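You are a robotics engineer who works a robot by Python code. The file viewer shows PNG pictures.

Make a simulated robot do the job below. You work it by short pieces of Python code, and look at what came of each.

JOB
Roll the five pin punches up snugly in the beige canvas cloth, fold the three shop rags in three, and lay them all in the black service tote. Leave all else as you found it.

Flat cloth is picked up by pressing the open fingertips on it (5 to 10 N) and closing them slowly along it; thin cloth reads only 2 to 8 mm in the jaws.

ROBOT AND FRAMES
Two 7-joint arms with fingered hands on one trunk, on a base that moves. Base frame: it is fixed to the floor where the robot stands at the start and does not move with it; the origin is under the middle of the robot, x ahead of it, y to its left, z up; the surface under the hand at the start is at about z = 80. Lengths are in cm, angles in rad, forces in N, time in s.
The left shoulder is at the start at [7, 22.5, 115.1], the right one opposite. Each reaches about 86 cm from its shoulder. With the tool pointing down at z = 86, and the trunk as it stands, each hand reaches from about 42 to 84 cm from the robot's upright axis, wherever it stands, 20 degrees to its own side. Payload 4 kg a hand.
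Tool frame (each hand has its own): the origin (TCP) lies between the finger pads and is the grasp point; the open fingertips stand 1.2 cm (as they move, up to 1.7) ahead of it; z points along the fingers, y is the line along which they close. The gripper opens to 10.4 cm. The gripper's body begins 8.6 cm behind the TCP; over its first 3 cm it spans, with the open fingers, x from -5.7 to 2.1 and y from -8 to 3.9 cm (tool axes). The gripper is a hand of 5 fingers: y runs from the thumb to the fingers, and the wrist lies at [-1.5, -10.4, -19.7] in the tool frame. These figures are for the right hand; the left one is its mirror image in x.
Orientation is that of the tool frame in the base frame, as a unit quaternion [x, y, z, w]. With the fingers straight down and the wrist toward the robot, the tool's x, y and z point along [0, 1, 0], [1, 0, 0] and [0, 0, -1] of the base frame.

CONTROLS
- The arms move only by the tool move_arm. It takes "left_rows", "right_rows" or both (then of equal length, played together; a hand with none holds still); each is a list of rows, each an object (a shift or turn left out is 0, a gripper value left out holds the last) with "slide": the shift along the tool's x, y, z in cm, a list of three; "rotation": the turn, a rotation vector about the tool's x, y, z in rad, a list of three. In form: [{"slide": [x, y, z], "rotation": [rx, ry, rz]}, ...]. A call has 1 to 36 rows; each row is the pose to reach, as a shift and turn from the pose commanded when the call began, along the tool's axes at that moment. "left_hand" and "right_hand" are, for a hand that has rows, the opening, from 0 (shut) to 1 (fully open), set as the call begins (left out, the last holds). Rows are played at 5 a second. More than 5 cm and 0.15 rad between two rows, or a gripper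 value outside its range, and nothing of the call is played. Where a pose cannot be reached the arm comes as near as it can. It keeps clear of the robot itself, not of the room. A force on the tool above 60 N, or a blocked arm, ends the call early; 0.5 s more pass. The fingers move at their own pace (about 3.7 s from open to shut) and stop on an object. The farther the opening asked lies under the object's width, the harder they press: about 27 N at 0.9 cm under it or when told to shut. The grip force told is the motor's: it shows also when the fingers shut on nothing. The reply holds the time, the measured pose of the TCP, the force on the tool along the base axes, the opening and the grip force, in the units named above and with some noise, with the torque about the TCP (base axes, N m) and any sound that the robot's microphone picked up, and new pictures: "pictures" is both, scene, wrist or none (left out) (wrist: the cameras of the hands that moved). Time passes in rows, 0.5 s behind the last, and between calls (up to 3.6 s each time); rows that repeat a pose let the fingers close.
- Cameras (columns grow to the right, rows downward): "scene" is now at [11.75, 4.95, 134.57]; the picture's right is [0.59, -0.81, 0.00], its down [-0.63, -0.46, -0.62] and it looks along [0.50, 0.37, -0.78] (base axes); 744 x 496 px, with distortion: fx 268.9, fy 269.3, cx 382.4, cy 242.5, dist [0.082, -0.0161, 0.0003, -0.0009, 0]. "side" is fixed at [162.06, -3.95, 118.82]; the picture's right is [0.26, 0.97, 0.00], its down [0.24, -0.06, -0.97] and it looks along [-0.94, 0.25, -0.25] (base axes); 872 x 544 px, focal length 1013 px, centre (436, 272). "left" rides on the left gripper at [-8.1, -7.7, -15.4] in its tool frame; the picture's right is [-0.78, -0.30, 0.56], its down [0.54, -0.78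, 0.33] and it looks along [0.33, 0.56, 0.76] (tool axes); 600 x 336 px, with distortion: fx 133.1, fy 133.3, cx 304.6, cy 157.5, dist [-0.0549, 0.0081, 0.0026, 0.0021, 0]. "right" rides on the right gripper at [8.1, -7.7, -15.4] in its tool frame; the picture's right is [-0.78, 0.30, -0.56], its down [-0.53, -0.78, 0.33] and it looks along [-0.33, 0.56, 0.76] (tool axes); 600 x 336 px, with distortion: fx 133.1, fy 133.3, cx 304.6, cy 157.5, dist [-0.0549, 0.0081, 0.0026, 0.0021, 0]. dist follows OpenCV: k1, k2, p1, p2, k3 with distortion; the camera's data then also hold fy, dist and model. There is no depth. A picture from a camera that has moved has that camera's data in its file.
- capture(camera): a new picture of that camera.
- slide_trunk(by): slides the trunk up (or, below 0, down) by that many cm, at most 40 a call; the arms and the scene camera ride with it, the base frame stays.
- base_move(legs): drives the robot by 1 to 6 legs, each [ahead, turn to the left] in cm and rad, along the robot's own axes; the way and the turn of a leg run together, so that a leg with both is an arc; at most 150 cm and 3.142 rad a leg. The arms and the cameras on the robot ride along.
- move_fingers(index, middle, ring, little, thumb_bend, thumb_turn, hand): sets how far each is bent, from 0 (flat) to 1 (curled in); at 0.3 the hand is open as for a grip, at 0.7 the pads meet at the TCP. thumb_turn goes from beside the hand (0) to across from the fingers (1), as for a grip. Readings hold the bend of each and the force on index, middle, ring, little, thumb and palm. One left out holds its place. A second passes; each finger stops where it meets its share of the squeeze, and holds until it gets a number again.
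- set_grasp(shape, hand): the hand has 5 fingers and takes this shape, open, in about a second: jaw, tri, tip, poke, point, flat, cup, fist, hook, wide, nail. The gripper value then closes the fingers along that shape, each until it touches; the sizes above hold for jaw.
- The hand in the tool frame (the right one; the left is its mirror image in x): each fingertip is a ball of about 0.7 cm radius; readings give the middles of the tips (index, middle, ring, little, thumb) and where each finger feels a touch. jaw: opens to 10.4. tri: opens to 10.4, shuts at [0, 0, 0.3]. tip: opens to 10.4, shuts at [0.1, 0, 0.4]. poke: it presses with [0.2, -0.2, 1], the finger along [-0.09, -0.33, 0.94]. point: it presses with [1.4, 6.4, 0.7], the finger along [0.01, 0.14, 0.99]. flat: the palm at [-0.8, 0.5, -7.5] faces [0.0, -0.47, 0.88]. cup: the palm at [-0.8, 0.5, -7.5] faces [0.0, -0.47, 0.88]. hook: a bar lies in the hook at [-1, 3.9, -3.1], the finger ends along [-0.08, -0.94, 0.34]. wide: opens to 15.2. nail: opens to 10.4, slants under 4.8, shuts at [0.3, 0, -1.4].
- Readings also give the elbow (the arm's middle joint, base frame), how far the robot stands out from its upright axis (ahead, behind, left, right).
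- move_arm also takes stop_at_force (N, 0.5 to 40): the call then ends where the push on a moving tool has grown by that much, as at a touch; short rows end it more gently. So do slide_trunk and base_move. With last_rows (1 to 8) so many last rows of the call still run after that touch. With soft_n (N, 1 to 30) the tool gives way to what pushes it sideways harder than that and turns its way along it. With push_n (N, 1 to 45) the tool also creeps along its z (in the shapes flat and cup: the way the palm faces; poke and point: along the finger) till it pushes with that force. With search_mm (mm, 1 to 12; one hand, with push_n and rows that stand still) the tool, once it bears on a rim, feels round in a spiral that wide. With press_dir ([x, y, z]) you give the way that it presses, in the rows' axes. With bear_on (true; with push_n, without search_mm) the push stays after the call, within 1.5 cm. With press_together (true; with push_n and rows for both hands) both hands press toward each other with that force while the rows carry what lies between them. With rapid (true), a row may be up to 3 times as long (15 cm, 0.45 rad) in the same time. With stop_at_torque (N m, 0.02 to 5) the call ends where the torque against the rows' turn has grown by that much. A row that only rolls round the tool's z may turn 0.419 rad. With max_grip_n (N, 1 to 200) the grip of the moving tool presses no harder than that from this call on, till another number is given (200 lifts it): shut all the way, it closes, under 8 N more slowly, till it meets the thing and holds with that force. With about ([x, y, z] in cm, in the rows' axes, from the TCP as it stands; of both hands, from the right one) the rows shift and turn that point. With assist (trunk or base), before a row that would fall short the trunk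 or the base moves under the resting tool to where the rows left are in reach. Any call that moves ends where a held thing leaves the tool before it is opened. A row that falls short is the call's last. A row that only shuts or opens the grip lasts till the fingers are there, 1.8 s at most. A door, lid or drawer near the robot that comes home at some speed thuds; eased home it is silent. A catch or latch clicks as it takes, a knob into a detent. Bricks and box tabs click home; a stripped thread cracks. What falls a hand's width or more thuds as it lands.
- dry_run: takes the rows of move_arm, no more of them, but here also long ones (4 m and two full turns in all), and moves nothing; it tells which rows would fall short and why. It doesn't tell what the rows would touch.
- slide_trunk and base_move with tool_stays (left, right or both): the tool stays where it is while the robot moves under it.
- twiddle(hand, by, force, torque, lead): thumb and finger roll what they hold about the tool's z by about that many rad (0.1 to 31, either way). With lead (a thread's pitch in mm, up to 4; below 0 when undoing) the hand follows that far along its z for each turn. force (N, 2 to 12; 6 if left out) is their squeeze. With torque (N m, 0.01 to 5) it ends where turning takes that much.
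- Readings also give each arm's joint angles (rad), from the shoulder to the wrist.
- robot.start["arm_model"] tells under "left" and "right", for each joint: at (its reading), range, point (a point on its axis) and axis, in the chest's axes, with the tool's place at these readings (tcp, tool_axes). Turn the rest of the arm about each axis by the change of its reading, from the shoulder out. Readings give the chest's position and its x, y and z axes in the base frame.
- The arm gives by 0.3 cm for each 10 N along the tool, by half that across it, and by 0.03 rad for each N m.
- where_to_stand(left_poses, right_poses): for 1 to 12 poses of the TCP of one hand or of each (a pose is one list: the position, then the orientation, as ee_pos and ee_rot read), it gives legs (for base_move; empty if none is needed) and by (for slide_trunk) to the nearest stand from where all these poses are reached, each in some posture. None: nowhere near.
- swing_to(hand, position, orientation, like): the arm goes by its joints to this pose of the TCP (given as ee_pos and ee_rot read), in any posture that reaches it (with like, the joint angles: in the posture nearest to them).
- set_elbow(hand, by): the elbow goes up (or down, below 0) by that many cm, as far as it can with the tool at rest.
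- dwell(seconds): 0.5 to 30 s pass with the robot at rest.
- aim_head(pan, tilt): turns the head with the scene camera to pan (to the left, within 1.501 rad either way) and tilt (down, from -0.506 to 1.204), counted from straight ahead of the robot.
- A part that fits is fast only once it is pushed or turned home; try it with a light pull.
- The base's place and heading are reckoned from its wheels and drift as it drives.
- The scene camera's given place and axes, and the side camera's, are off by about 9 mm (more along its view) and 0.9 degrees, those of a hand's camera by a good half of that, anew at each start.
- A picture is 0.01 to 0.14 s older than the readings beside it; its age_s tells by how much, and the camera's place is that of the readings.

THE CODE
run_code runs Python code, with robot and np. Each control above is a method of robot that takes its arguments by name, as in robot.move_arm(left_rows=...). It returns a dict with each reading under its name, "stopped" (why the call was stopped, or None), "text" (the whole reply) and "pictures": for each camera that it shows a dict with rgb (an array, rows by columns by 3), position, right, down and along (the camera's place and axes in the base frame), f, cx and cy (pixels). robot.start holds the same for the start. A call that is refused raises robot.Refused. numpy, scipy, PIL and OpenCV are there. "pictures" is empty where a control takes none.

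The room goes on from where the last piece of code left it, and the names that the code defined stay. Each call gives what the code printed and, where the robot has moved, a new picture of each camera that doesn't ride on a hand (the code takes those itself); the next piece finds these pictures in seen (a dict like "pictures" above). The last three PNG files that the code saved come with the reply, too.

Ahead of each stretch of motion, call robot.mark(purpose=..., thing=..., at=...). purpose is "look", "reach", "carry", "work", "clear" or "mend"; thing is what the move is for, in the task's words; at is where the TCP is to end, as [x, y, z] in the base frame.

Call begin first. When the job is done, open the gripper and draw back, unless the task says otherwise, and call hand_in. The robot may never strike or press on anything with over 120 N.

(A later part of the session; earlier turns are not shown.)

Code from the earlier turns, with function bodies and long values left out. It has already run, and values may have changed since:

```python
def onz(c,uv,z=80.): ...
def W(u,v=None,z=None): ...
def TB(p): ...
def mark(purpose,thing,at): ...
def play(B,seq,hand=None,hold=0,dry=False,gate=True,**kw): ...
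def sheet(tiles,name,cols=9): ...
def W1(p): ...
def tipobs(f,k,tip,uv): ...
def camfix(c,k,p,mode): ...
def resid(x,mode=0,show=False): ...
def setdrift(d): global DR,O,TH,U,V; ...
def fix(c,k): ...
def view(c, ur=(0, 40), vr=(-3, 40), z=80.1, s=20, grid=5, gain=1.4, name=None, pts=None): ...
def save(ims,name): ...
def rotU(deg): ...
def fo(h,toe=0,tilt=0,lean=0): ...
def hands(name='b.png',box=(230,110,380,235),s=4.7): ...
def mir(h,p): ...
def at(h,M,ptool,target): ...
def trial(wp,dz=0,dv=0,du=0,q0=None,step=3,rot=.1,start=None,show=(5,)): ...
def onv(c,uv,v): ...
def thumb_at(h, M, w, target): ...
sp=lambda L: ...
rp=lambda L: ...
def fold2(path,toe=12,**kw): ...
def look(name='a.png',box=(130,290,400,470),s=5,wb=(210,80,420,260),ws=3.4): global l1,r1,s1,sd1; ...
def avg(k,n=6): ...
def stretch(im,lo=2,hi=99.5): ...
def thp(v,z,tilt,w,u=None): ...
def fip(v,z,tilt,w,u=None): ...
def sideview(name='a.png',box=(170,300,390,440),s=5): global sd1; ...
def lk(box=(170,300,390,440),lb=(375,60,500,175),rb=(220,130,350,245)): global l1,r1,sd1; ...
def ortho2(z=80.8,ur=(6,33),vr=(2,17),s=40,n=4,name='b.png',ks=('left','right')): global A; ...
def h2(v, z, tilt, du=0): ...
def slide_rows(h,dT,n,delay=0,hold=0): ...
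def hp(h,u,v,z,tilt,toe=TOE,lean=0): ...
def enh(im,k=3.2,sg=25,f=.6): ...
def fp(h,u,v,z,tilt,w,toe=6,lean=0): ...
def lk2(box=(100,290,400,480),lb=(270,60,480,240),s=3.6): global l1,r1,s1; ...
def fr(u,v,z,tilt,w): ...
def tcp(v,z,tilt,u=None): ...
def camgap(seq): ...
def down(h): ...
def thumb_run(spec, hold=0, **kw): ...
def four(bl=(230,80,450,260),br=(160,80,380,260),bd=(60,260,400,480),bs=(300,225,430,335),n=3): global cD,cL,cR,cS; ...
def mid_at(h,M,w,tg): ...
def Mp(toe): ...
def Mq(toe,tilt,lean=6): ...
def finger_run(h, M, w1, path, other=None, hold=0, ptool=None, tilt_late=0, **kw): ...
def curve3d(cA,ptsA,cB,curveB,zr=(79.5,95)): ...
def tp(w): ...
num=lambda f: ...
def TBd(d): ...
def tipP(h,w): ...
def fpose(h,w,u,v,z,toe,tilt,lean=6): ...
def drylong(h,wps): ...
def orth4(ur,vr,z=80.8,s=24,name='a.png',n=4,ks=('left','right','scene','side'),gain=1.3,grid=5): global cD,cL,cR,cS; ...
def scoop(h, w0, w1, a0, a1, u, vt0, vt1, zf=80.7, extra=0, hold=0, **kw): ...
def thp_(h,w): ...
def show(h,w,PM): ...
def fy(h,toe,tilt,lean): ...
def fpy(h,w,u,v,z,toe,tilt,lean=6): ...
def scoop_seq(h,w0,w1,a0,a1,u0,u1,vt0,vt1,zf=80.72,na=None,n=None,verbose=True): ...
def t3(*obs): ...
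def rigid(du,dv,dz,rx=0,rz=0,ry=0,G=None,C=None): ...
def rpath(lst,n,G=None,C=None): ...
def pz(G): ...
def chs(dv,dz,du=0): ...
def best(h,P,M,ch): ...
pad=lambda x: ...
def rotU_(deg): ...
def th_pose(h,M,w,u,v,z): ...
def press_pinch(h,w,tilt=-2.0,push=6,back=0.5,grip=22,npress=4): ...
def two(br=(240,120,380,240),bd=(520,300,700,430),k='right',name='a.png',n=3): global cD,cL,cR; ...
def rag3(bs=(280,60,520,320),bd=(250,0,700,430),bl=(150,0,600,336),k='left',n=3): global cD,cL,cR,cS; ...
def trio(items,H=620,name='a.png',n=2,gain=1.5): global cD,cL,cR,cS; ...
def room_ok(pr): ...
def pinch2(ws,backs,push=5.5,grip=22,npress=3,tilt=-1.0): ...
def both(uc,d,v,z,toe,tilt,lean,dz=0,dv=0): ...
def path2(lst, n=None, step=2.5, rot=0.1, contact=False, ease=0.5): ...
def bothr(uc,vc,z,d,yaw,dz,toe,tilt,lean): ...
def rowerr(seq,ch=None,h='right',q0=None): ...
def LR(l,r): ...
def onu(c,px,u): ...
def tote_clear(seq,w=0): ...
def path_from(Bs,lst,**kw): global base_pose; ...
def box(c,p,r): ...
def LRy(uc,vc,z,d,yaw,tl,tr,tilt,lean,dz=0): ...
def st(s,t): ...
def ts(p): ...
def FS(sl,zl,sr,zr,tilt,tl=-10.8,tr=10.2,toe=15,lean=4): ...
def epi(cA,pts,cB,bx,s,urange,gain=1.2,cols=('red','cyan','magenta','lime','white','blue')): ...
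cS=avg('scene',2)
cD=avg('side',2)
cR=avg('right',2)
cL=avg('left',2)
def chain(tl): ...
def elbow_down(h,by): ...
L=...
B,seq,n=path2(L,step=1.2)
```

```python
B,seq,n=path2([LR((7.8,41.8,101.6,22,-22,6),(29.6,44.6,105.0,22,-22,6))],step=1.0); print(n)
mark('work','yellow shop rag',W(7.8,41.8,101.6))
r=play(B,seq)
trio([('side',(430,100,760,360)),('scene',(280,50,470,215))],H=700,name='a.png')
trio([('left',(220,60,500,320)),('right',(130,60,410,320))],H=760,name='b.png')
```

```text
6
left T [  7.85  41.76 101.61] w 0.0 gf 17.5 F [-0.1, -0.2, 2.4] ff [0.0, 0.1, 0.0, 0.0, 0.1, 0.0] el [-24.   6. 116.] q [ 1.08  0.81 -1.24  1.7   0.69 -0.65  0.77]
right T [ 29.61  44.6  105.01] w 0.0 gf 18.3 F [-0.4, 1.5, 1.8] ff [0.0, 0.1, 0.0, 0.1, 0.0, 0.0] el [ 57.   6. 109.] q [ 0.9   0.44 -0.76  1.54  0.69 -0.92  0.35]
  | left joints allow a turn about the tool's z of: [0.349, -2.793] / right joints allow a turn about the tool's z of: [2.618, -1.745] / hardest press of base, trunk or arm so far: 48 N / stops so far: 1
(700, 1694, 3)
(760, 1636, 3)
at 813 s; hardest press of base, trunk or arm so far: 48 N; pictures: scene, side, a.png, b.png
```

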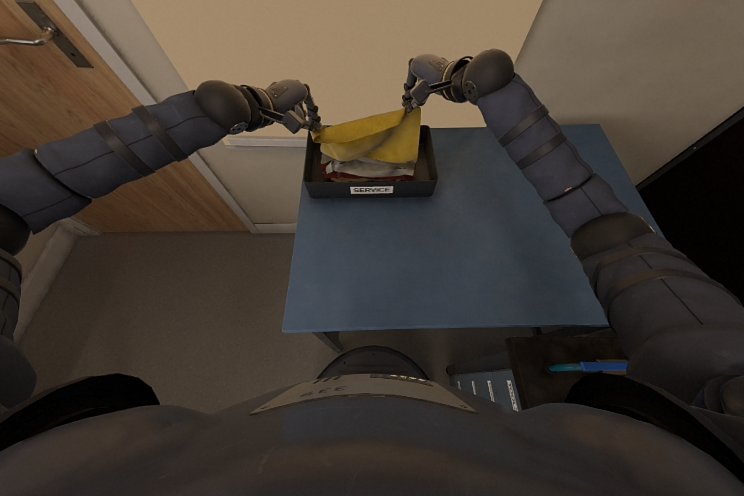

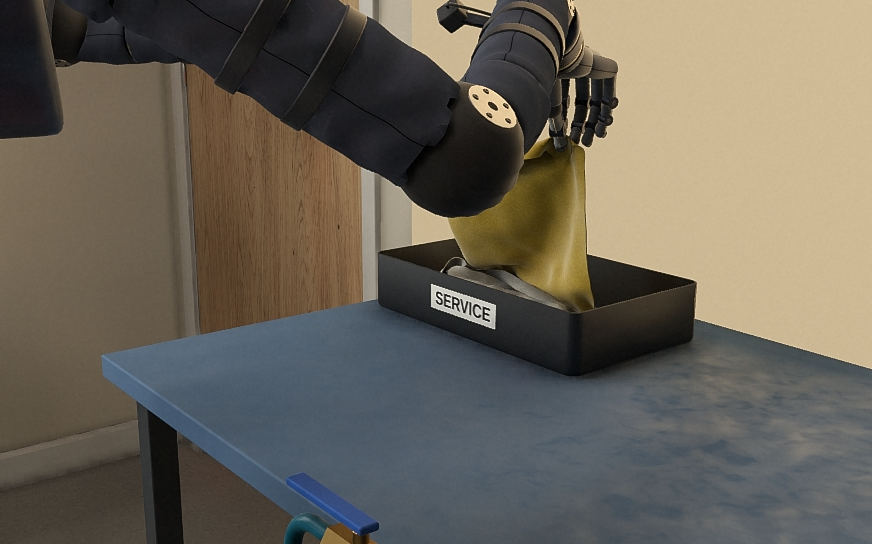

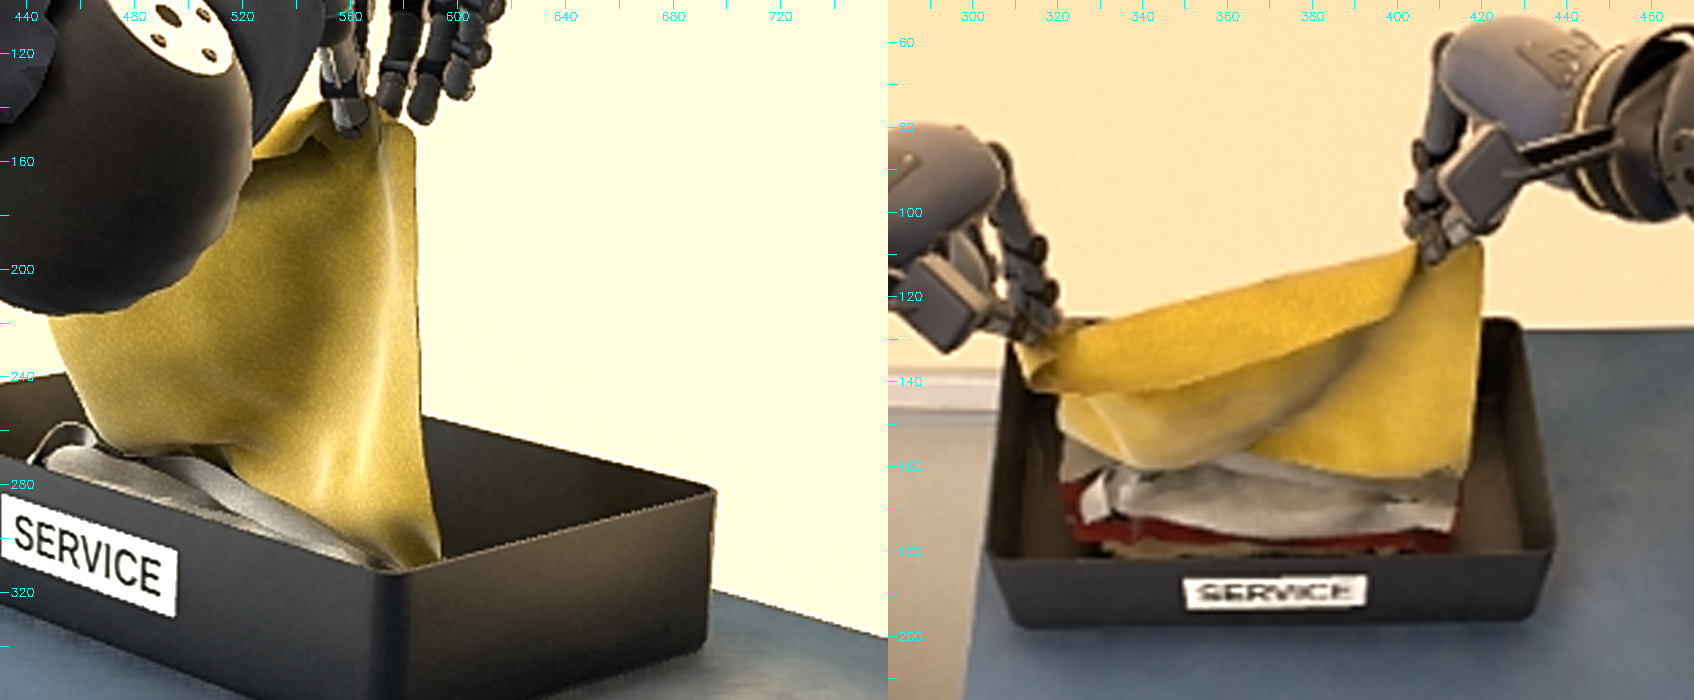

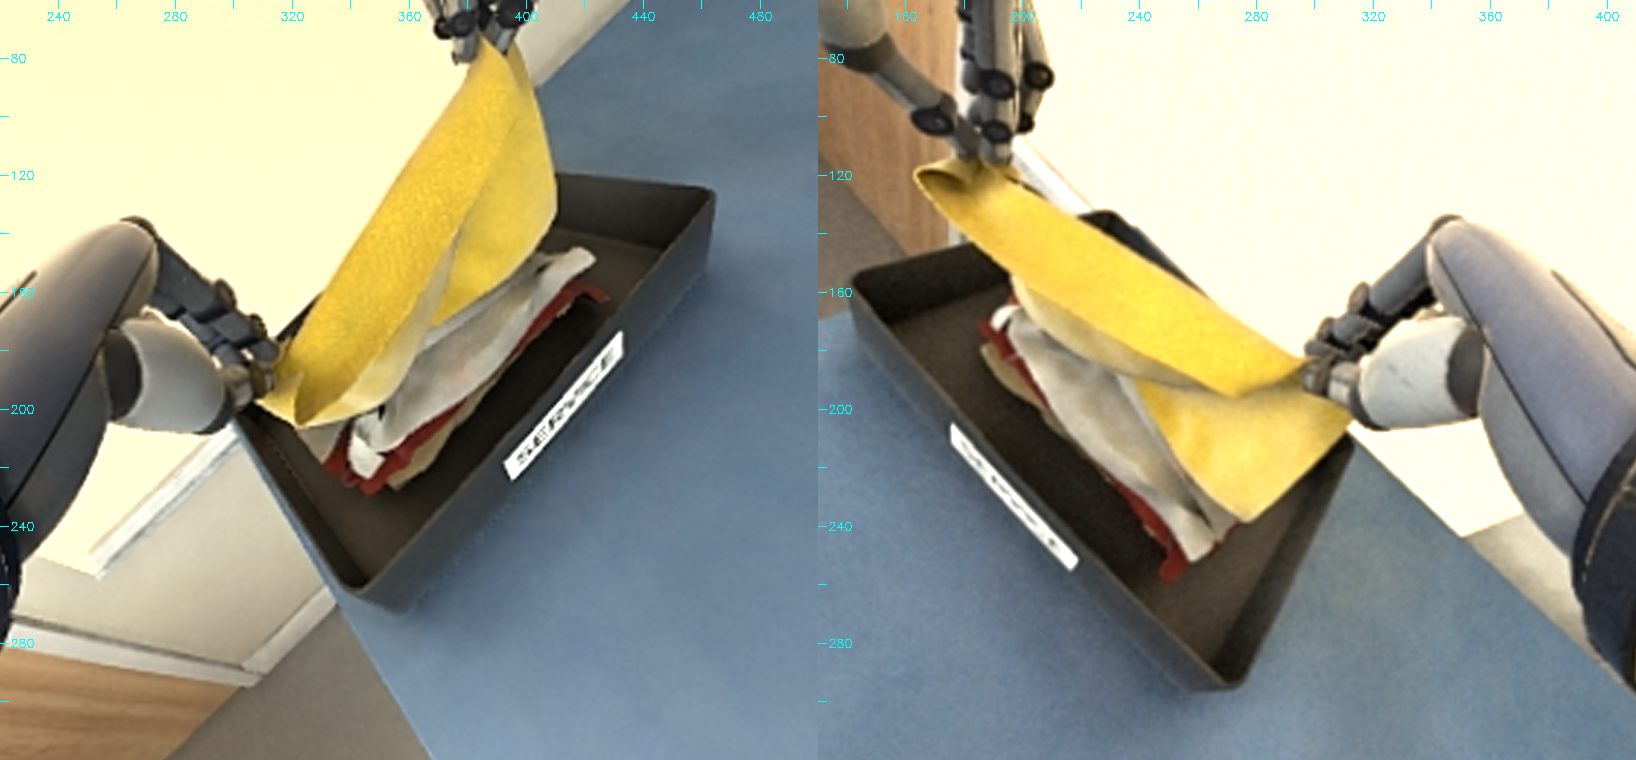

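```python
L=[LR((8.0,46.5,101.3,22,-21,6),(29.7,47.3,103.6,22,-21,6)),
   LR((8.2,51.2,97.6,22,-19,5),(29.8,51.2,99.2,22,-19,5)),
   LR((8.3,54.2,92.5,22,-16,4),(29.9,54.2,93.9,22,-16,4)),
   LR((8.3,55.2,89.8,22,-14,4),(29.9,55.2,91.0,22,-14,4))]
B,seq,n=path2(L,step=1.2); print(n,tote_clear(seq))
mark('work','yellow shop rag',W(19.1,55.2,90.4))
r=play(B,seq)
trio([('side',(430,160,760,360)),('scene',(280,70,470,215))],H=640,name='a.png')
trio([('left',(220,60,500,320)),('right',(130,60,410,320))],H=760,name='b.png')
```

```text
20 {'left': (np.float64(2.5), 19, np.int64(2), array([ 6.1, 57. , 89.8])), 'right': (np.float64(3.4), 19, np.int64(2), array([32.1, 57. , 91. ]))}
left T [ 8.3  55.17 89.77] w 0.0 gf 17.7 F [-0.5, -0.9, 1.6] ff [0.0, 0.1, 0.1, 0.0, 0.0, 0.0] el [ -8.  14. 115.] q [ 1.16  0.26 -1.29  0.57  1.45 -0.44 -0.21]
right T [29.77 55.29 91.08] w 0.0 gf 17.8 F [-0.5, -0.4, 0.1] ff [0.0, 0.0, 0.1, 0.0, 0.0, 0.1] el [ 43.  13. 114.] q [ 1.13  0.02 -0.76  0.37  1.08 -0.55 -0.41]
  | left joints allow a turn about the tool's z of: [0.0, 0.0] / right joints allow a turn about the tool's z of: [0.0, 0.0] / hardest press of base, trunk or arm so far: 48 N / stops so far: 1
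(640, 1894, 3)
(760, 1636, 3)
at 818 s; hardest press of base, trunk or arm so far: 48 N; pictures: scene, side, a.png, b.png
```

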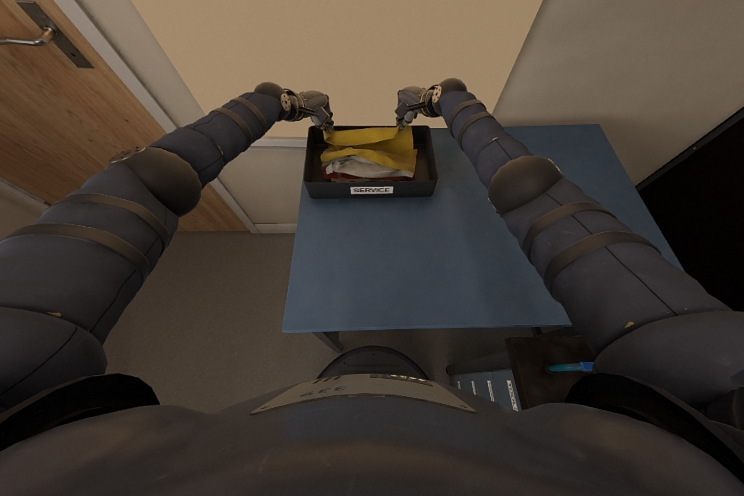

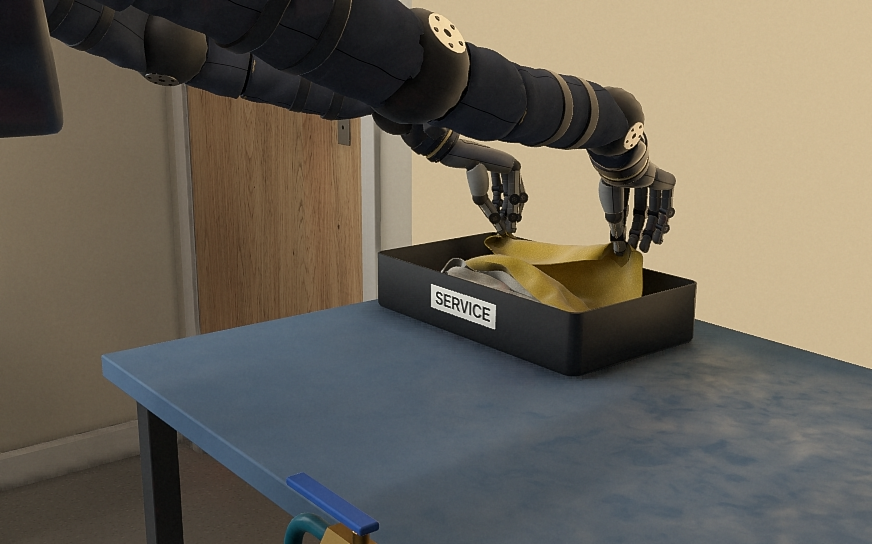

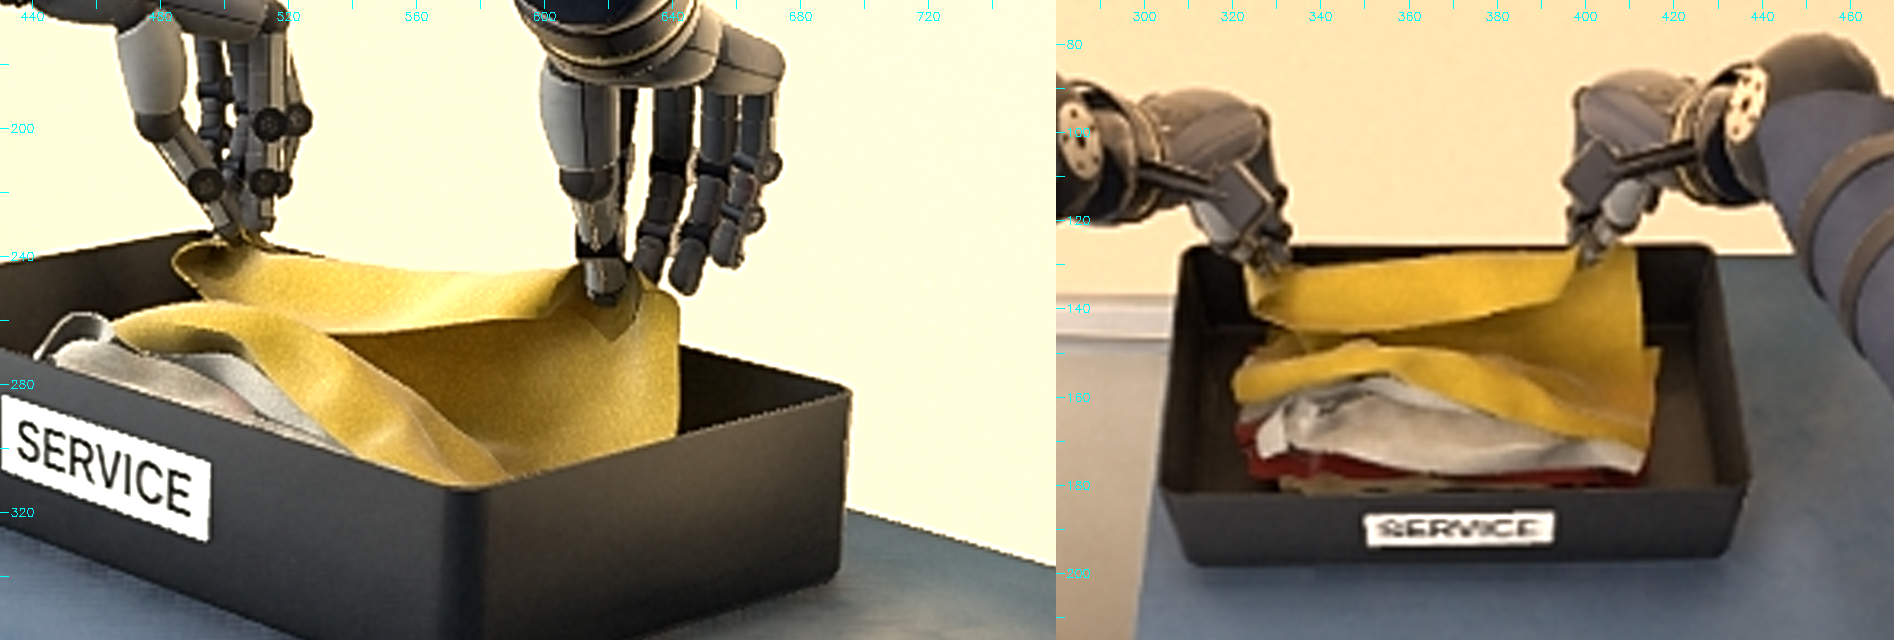

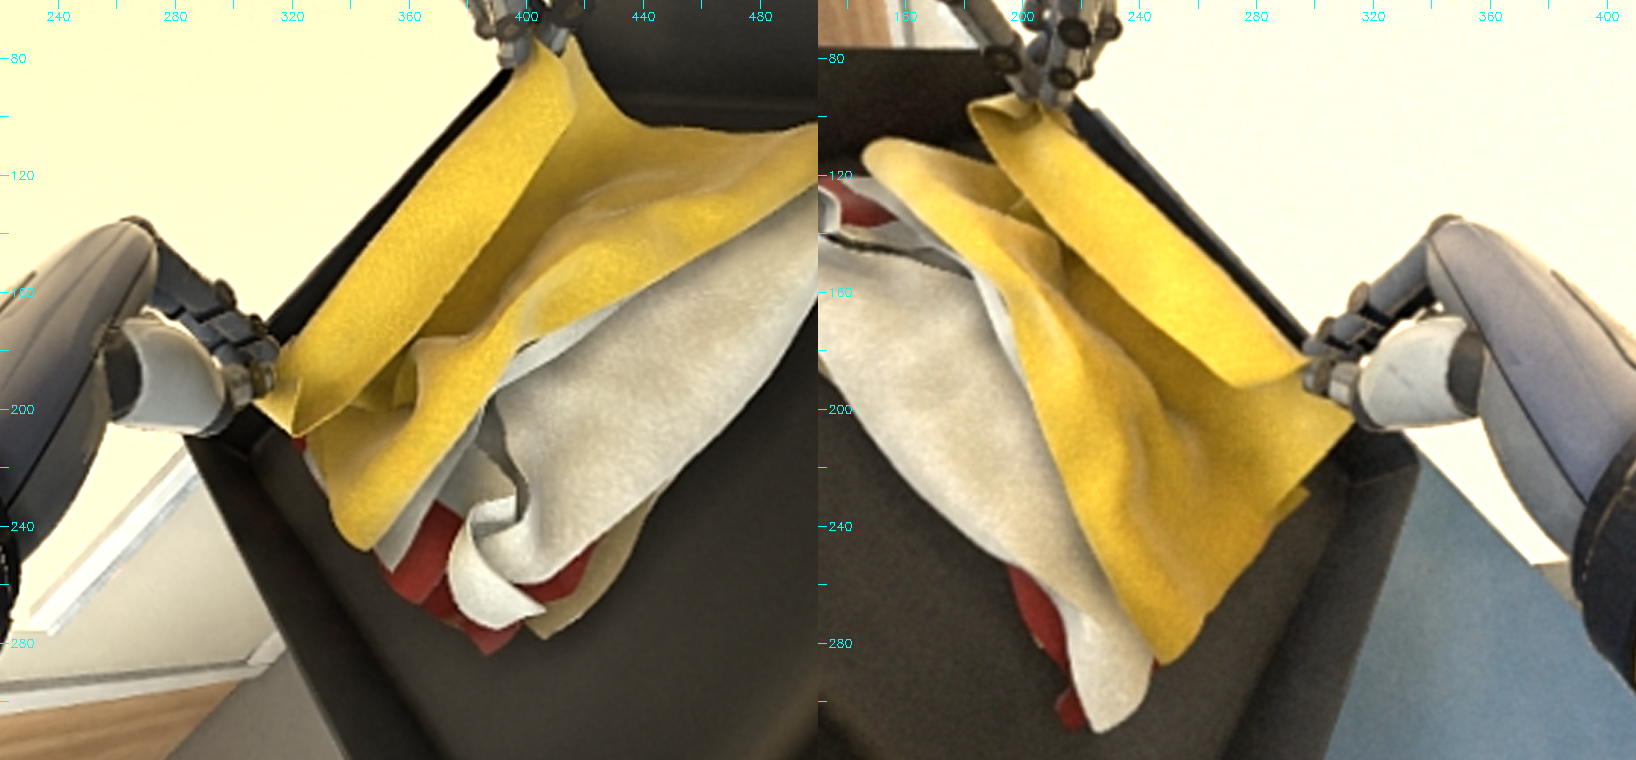

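```python
print('R hem',t3((cS,(417,149)),(cR,(297,229))), TB(onz(cR,[(297,229)],81)[0]).round(1))
print('R fold',t3((cS,(415,171)),(cR,(250,286))))
print('L fold',t3((cS,(320,157)),(cL,(345,247)),(cR,(147,113))),t3((cD,(464,263)),(cL,(345,247)),(cR,(147,113))))
print('bulge',t3((cS,(350,148)),(cD,(497,254))), t3((cS,(350,148)),(cL,(400,160))))
print('R edge bottom',t3((cS,(413,149)),(cR,(283,238))),t3((cL,(440,103)),(cR,(283,238))))
print('R top corner',t3((cS,(412,128)),(cR,(313,203)),(cD,(641,253))))
trio([('left',(300,160,420,270)),('right',(135,85,245,185))],H=850,name='a.png',n=5)
trio([('right',(215,165,335,300)),('scene',(310,120,430,185))],H=680,name='b.png',n=5)
```

```text
R hem [35.5 54.  83. ] [36.1 55.  81. ]
R fold [33.9 44.2 84. ]
L fold [ 6.1 48.2 84.7] [ 6.7 48.2 84.9]
bulge [14.8 48.4 88.2] [15.8 46.6 91.4]
R edge bottom [33.2 49.4 87.4] [34.6 52.1 81.8]
R top corner [33.1 54.7 90.4]
(850, 1862, 3)
(680, 1859, 3)
at 818 s; hardest press of base, trunk or arm so far: 48 N; pictures: a.png, b.png
```

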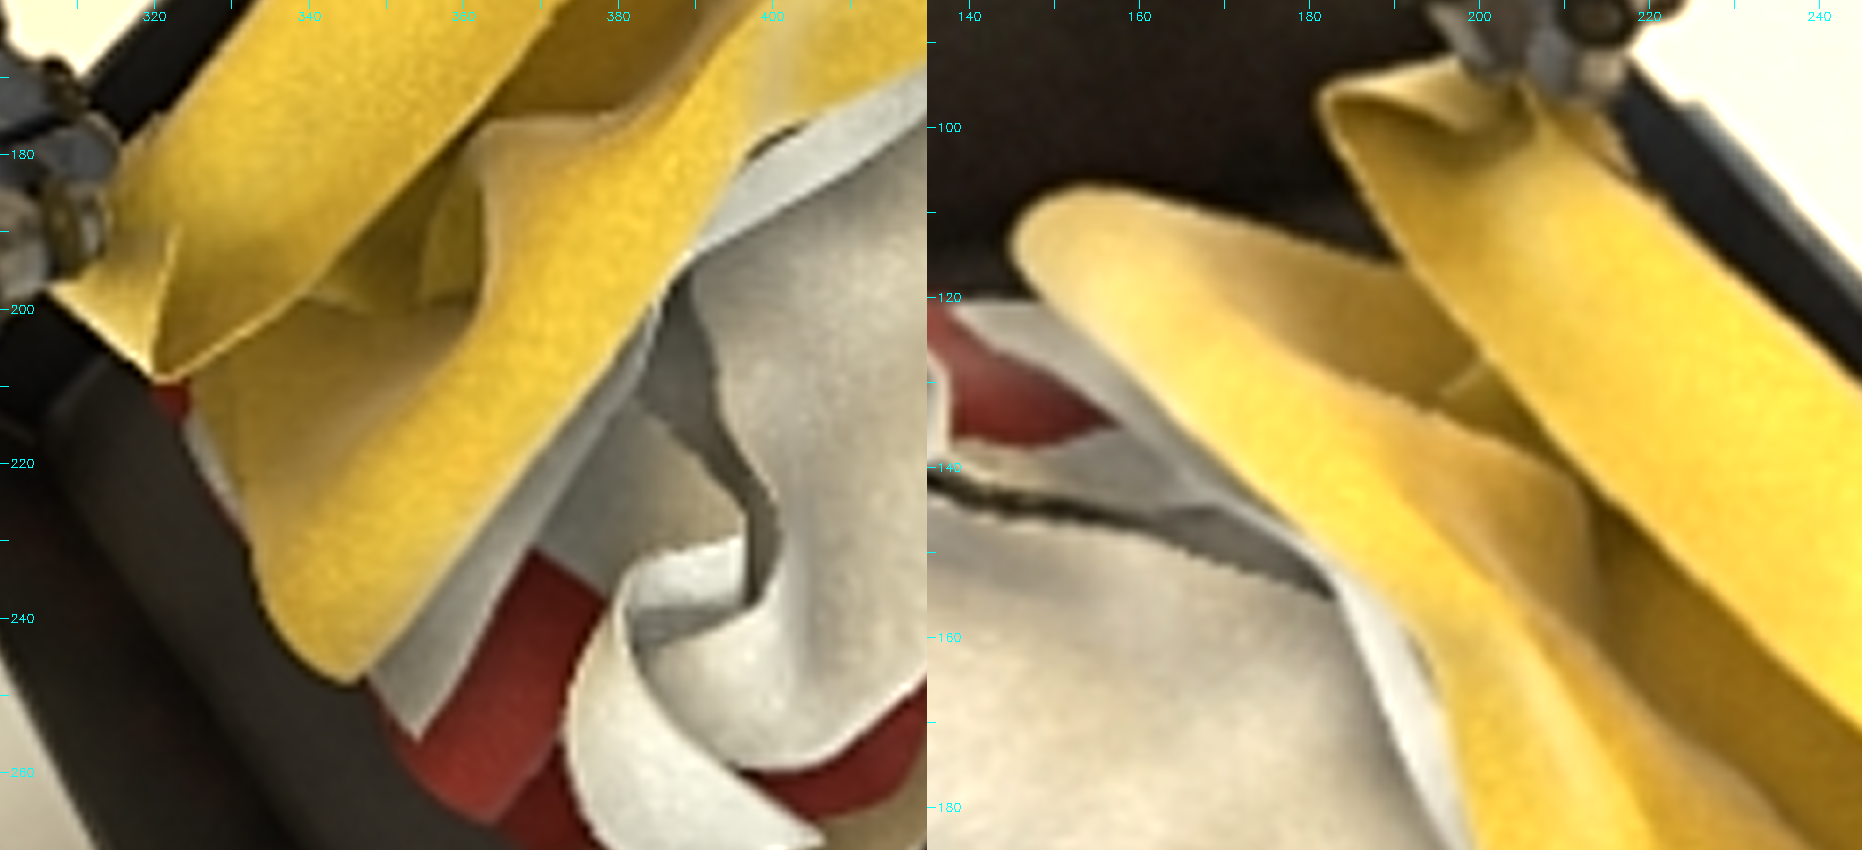

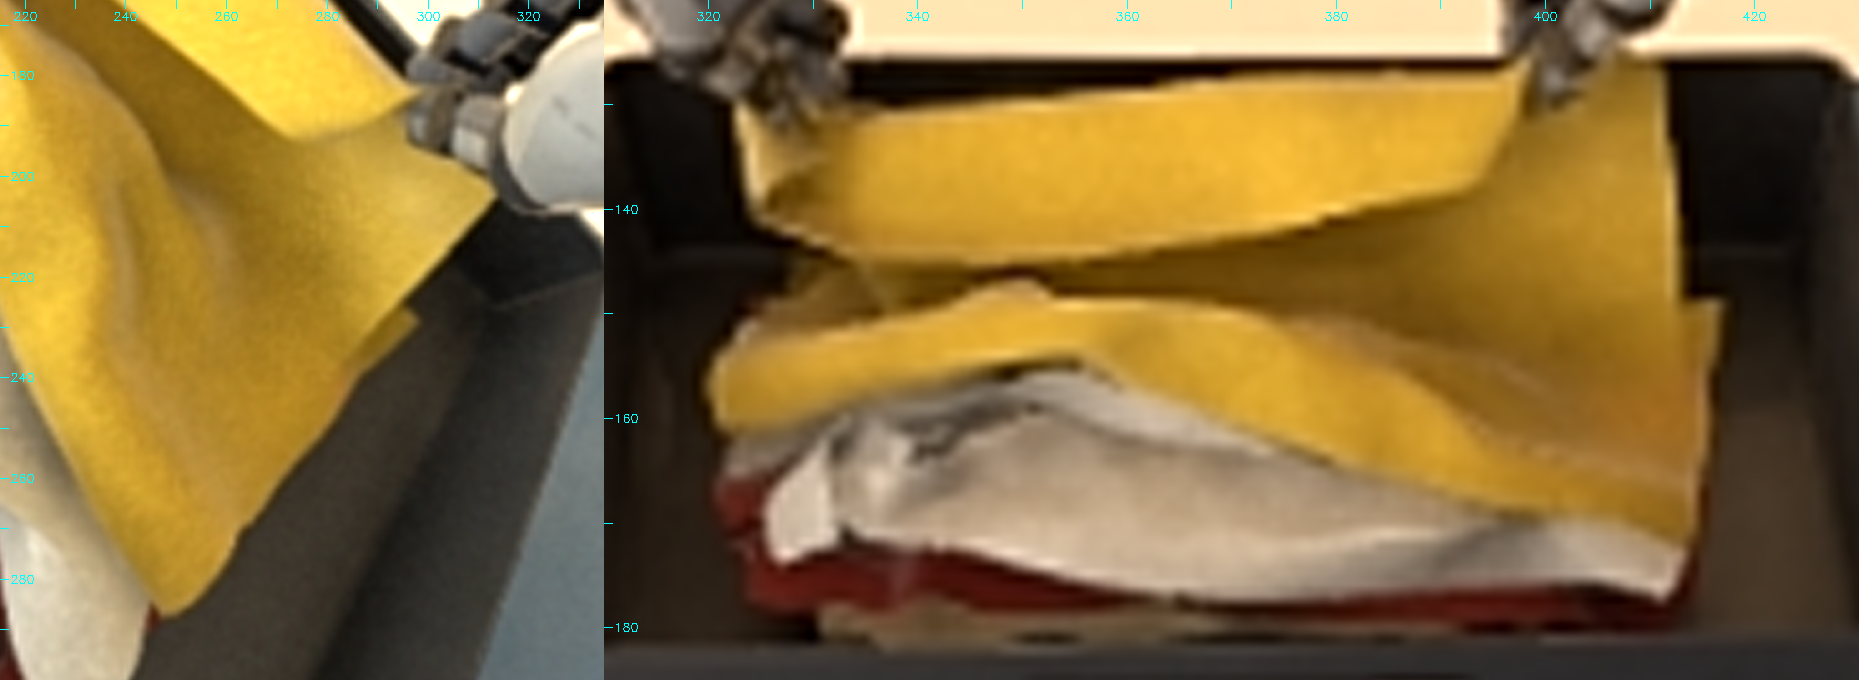

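```python
trio([('side',(455,215,655,325))],H=900,name='a.png',n=4)
trio([('left',(300,60,500,230)),('right',(140,85,320,238))],H=800,name='b.png',n=4)
```

```text
(900, 1636, 3)
(800, 1882, 3)
at 818 s; hardest press of base, trunk or arm so far: 48 N; pictures: a.png, b.png
```

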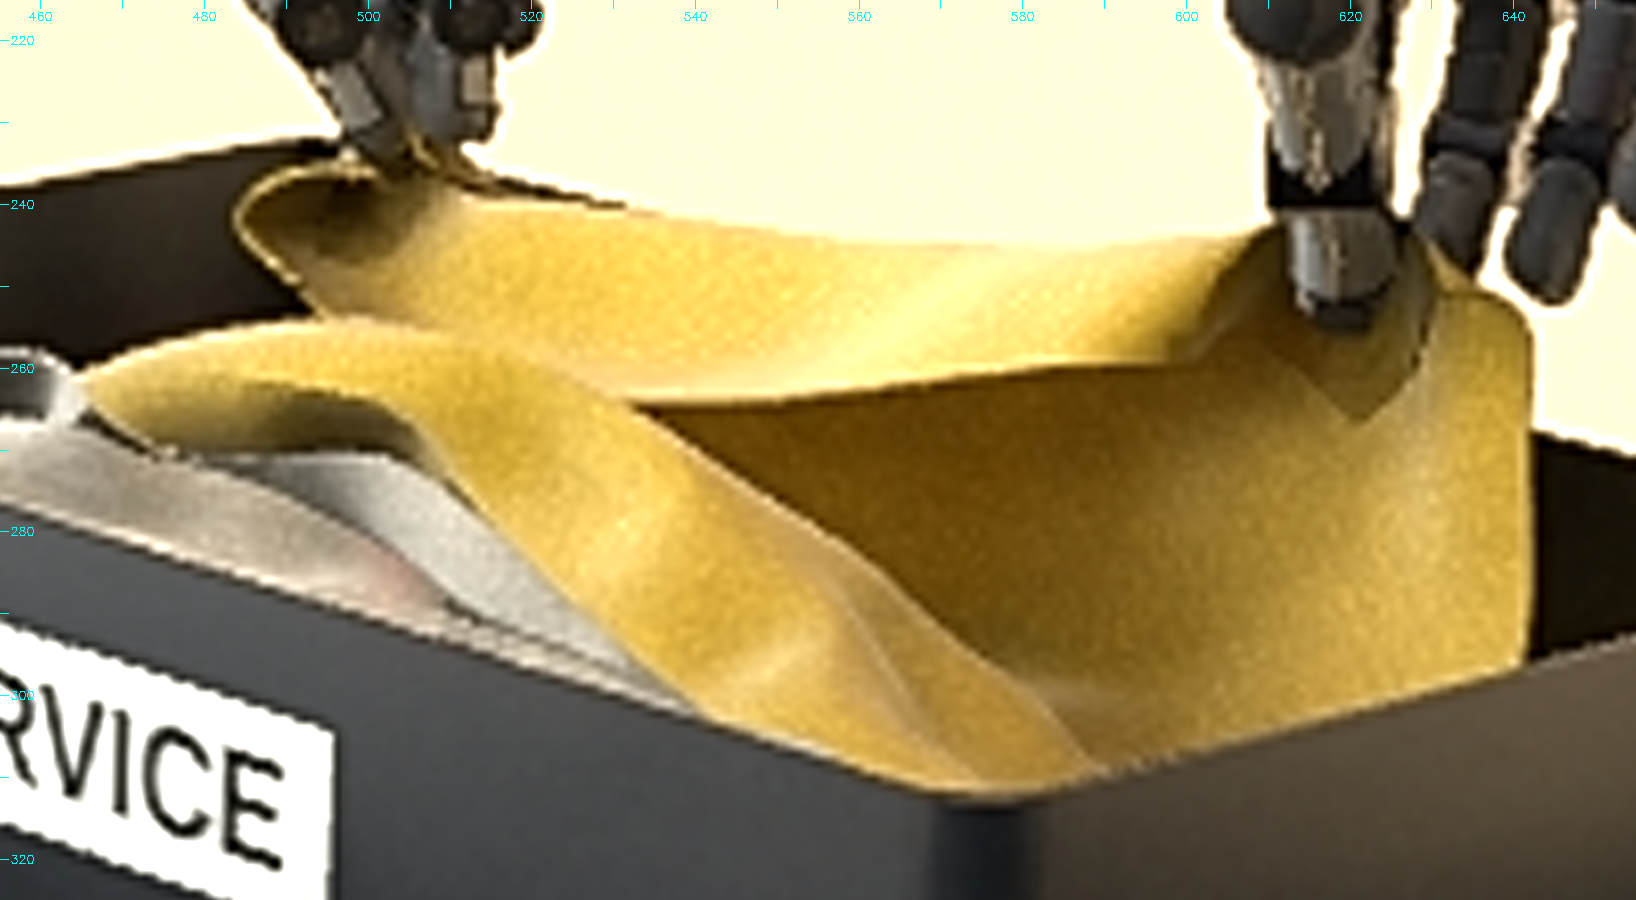

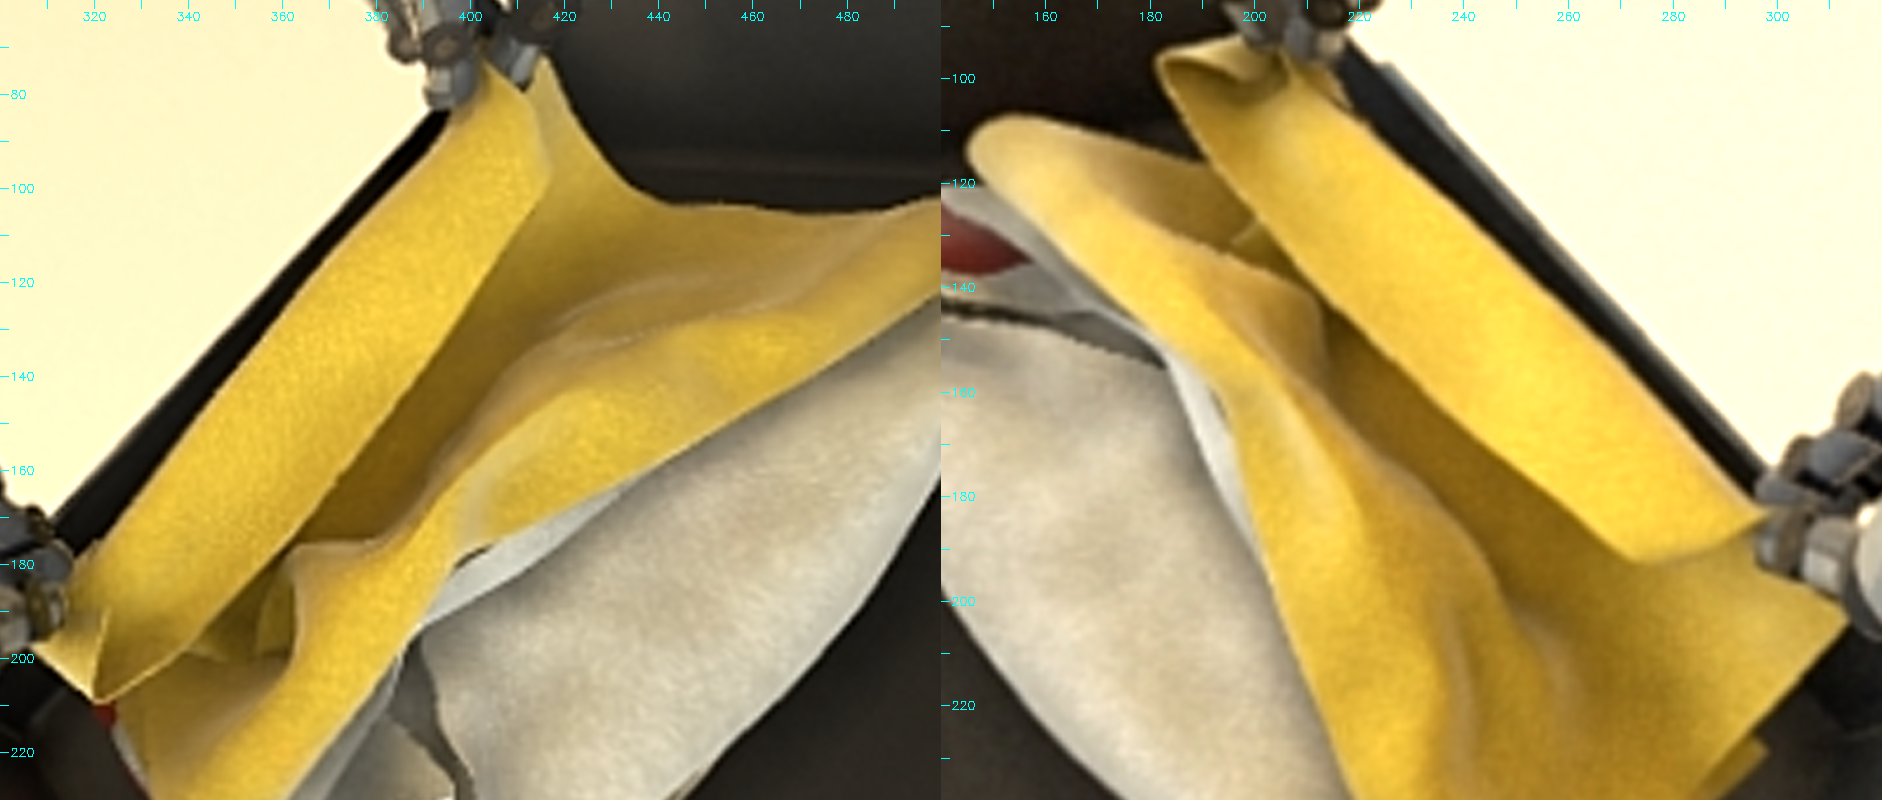

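```python
cS=avg('scene',4)
flapS=[(324,140),(333,145),(345,145.5),(360,144.5),(375,142),(385,139.5),(393,138)]
flapD=[(484,241),(487,246),(494,253),(505,259),(520,263),(535,264.5),(550,264),(570,261.5),(585,259.5),(600,259)]
print('flap edge\n',curve3d(cS,flapS,cD,flapD))
flapL=[(321,209),(340,198),(365,172),(385,146),(405,116),(416,99)]
flapR=[(182,97),(191,115),(213,143),(235,163),(255,179),(271,191)]
print(curve3d(cL,flapL,cR,flapR))
ridgeS=[(325,153),(335,151),(350,149),(365,149),(380,151),(395,154),(408,160)]
ridgeD=[(464,261),(472,257),(485,254.5),(500,254),(515,257),(532,264),(548,276),(562,284),(580,298),(590,309)]
print('ridge\n',curve3d(cS,ridgeS,cD,ridgeD))
foldS=[(322,161),(335,158),(350,154),(360,158),(380,164),(400,169),(413,171)]
foldR=[(147,116),(160,128),(180,147),(192,162),(200,185),(215,228),(235,268),(247,285)]
print('fold\n',curve3d(cS,foldS,cR,foldR))
print('bump',t3((cS,(350,147)),(cL,(363,177)),(cR,(211,143))))
```

```text
flap edge
 [[ 6.6 55.5 85.1  0.1]
 [ 9.7 51.7 86.7  0. ]
 [13.2 52.4 85.9  0.2]
 [17.7 52.3 86.4  0.2]
 [22.2 52.1 87.5  0.2]
 [25.2 52.2 88.4  0.2]
 [27.5 52.1 89.   0.1]]
[[ 7.3 52.4 87.3  0.4]
 [10.2 52.1 86.3  0.1]
 [16.8 55.  80.7  0.1]
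 [21.5 53.7 84.   0.1]
 [26.8 53.6 85.8  0. ]
 [27.6 52.3 88.6  2.1]]
ridge
 [[ 7.3 49.6 85.7  0.1]
 [10.4 49.3 86.8  0.1]
 [14.9 49.2 87.6  0.2]
 [19.2 49.5 87.3  0.2]
 [23.7 50.6 85.5  0.2]
 [28.3 50.1 84.8  3.2]
 [31.8 46.3 86.2  2.9]]
fold
 [[ 6.2 48.2 83.8  1.9]
 [10.3 47.7 85.6  0.1]
 [14.9 47.5 87.4  0.2]
 [17.7 48.  85.3  0.2]
 [23.6 46.2 84.8  0.6]
 [29.5 44.6 84.4  0.4]
 [33.4 44.  84.2  0.1]]
bump [14.8 52.5 84.9]
at 818 s; hardest press of base, trunk or arm so far: 48 N; pictures: none, as the robot has not moved
```

```python
L=[LR((8.3,53.6,91.5,22,-13,4),(29.8,52.6,91.7,22,-13,4)),
   LR((8.3,51.2,91.9,22,-9,4),(29.8,49.0,90.9,22,-9,4)),
   LR((8.3,51.6,90.5,22,-8,3),(29.8,48.1,88.9,22,-7,3)),
   LR((8.2,52.4,88.9,22,-9,3),(29.9,48.5,87.5,22,-7,3))]
B,seq,n=path2(L,step=1.0); print(n,tote_clear(seq))
mark('work','yellow shop rag',W(19.1,50.5,88.2))
r=play(B,seq)
trio([('side',(430,160,760,360)),('scene',(280,70,470,215))],H=640,name='a.png')
trio([('left',(220,50,500,310)),('right',(120,60,400,320))],H=860,name='b.png')
```

```text
13 {'left': (np.float64(2.8), 12, np.int64(3), array([ 4.6, 54.8, 90. ])), 'right': (np.float64(3.8), 0, np.int64(2), array([32. , 56.6, 91.3]))}
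left T [ 8.26 52.41 88.88] w 0.0 gf 18.1 F [0.5, -0.6, 2.5] ff [0.1, 0.0, 0.1, 0.0, 0.0, 0.0] el [-10.  13. 115.] q [ 1.18  0.34 -1.42  0.75  1.28 -0.51  0.11]
right T [29.97 48.45 87.43] w 0.0 gf 17.6 F [0.0, 0.1, 2.4] ff [0.0, 0.0, 0.0, 0.0, 0.1, 0.0] el [ 49.   9. 109.] q [ 0.94  0.21 -0.91  0.88  0.79 -0.74  0.08]
  | left joints allow a turn about the tool's z of: [0.0, 0.0] / right joints allow a turn about the tool's z of: [1.396, -0.524] / hardest press of base, trunk or arm so far: 48 N / stops so far: 1
(640, 1894, 3)
(860, 1852, 3)
at 821 s; hardest press of base, trunk or arm so far: 48 N; pictures: scene, side, a.png, b.png
```

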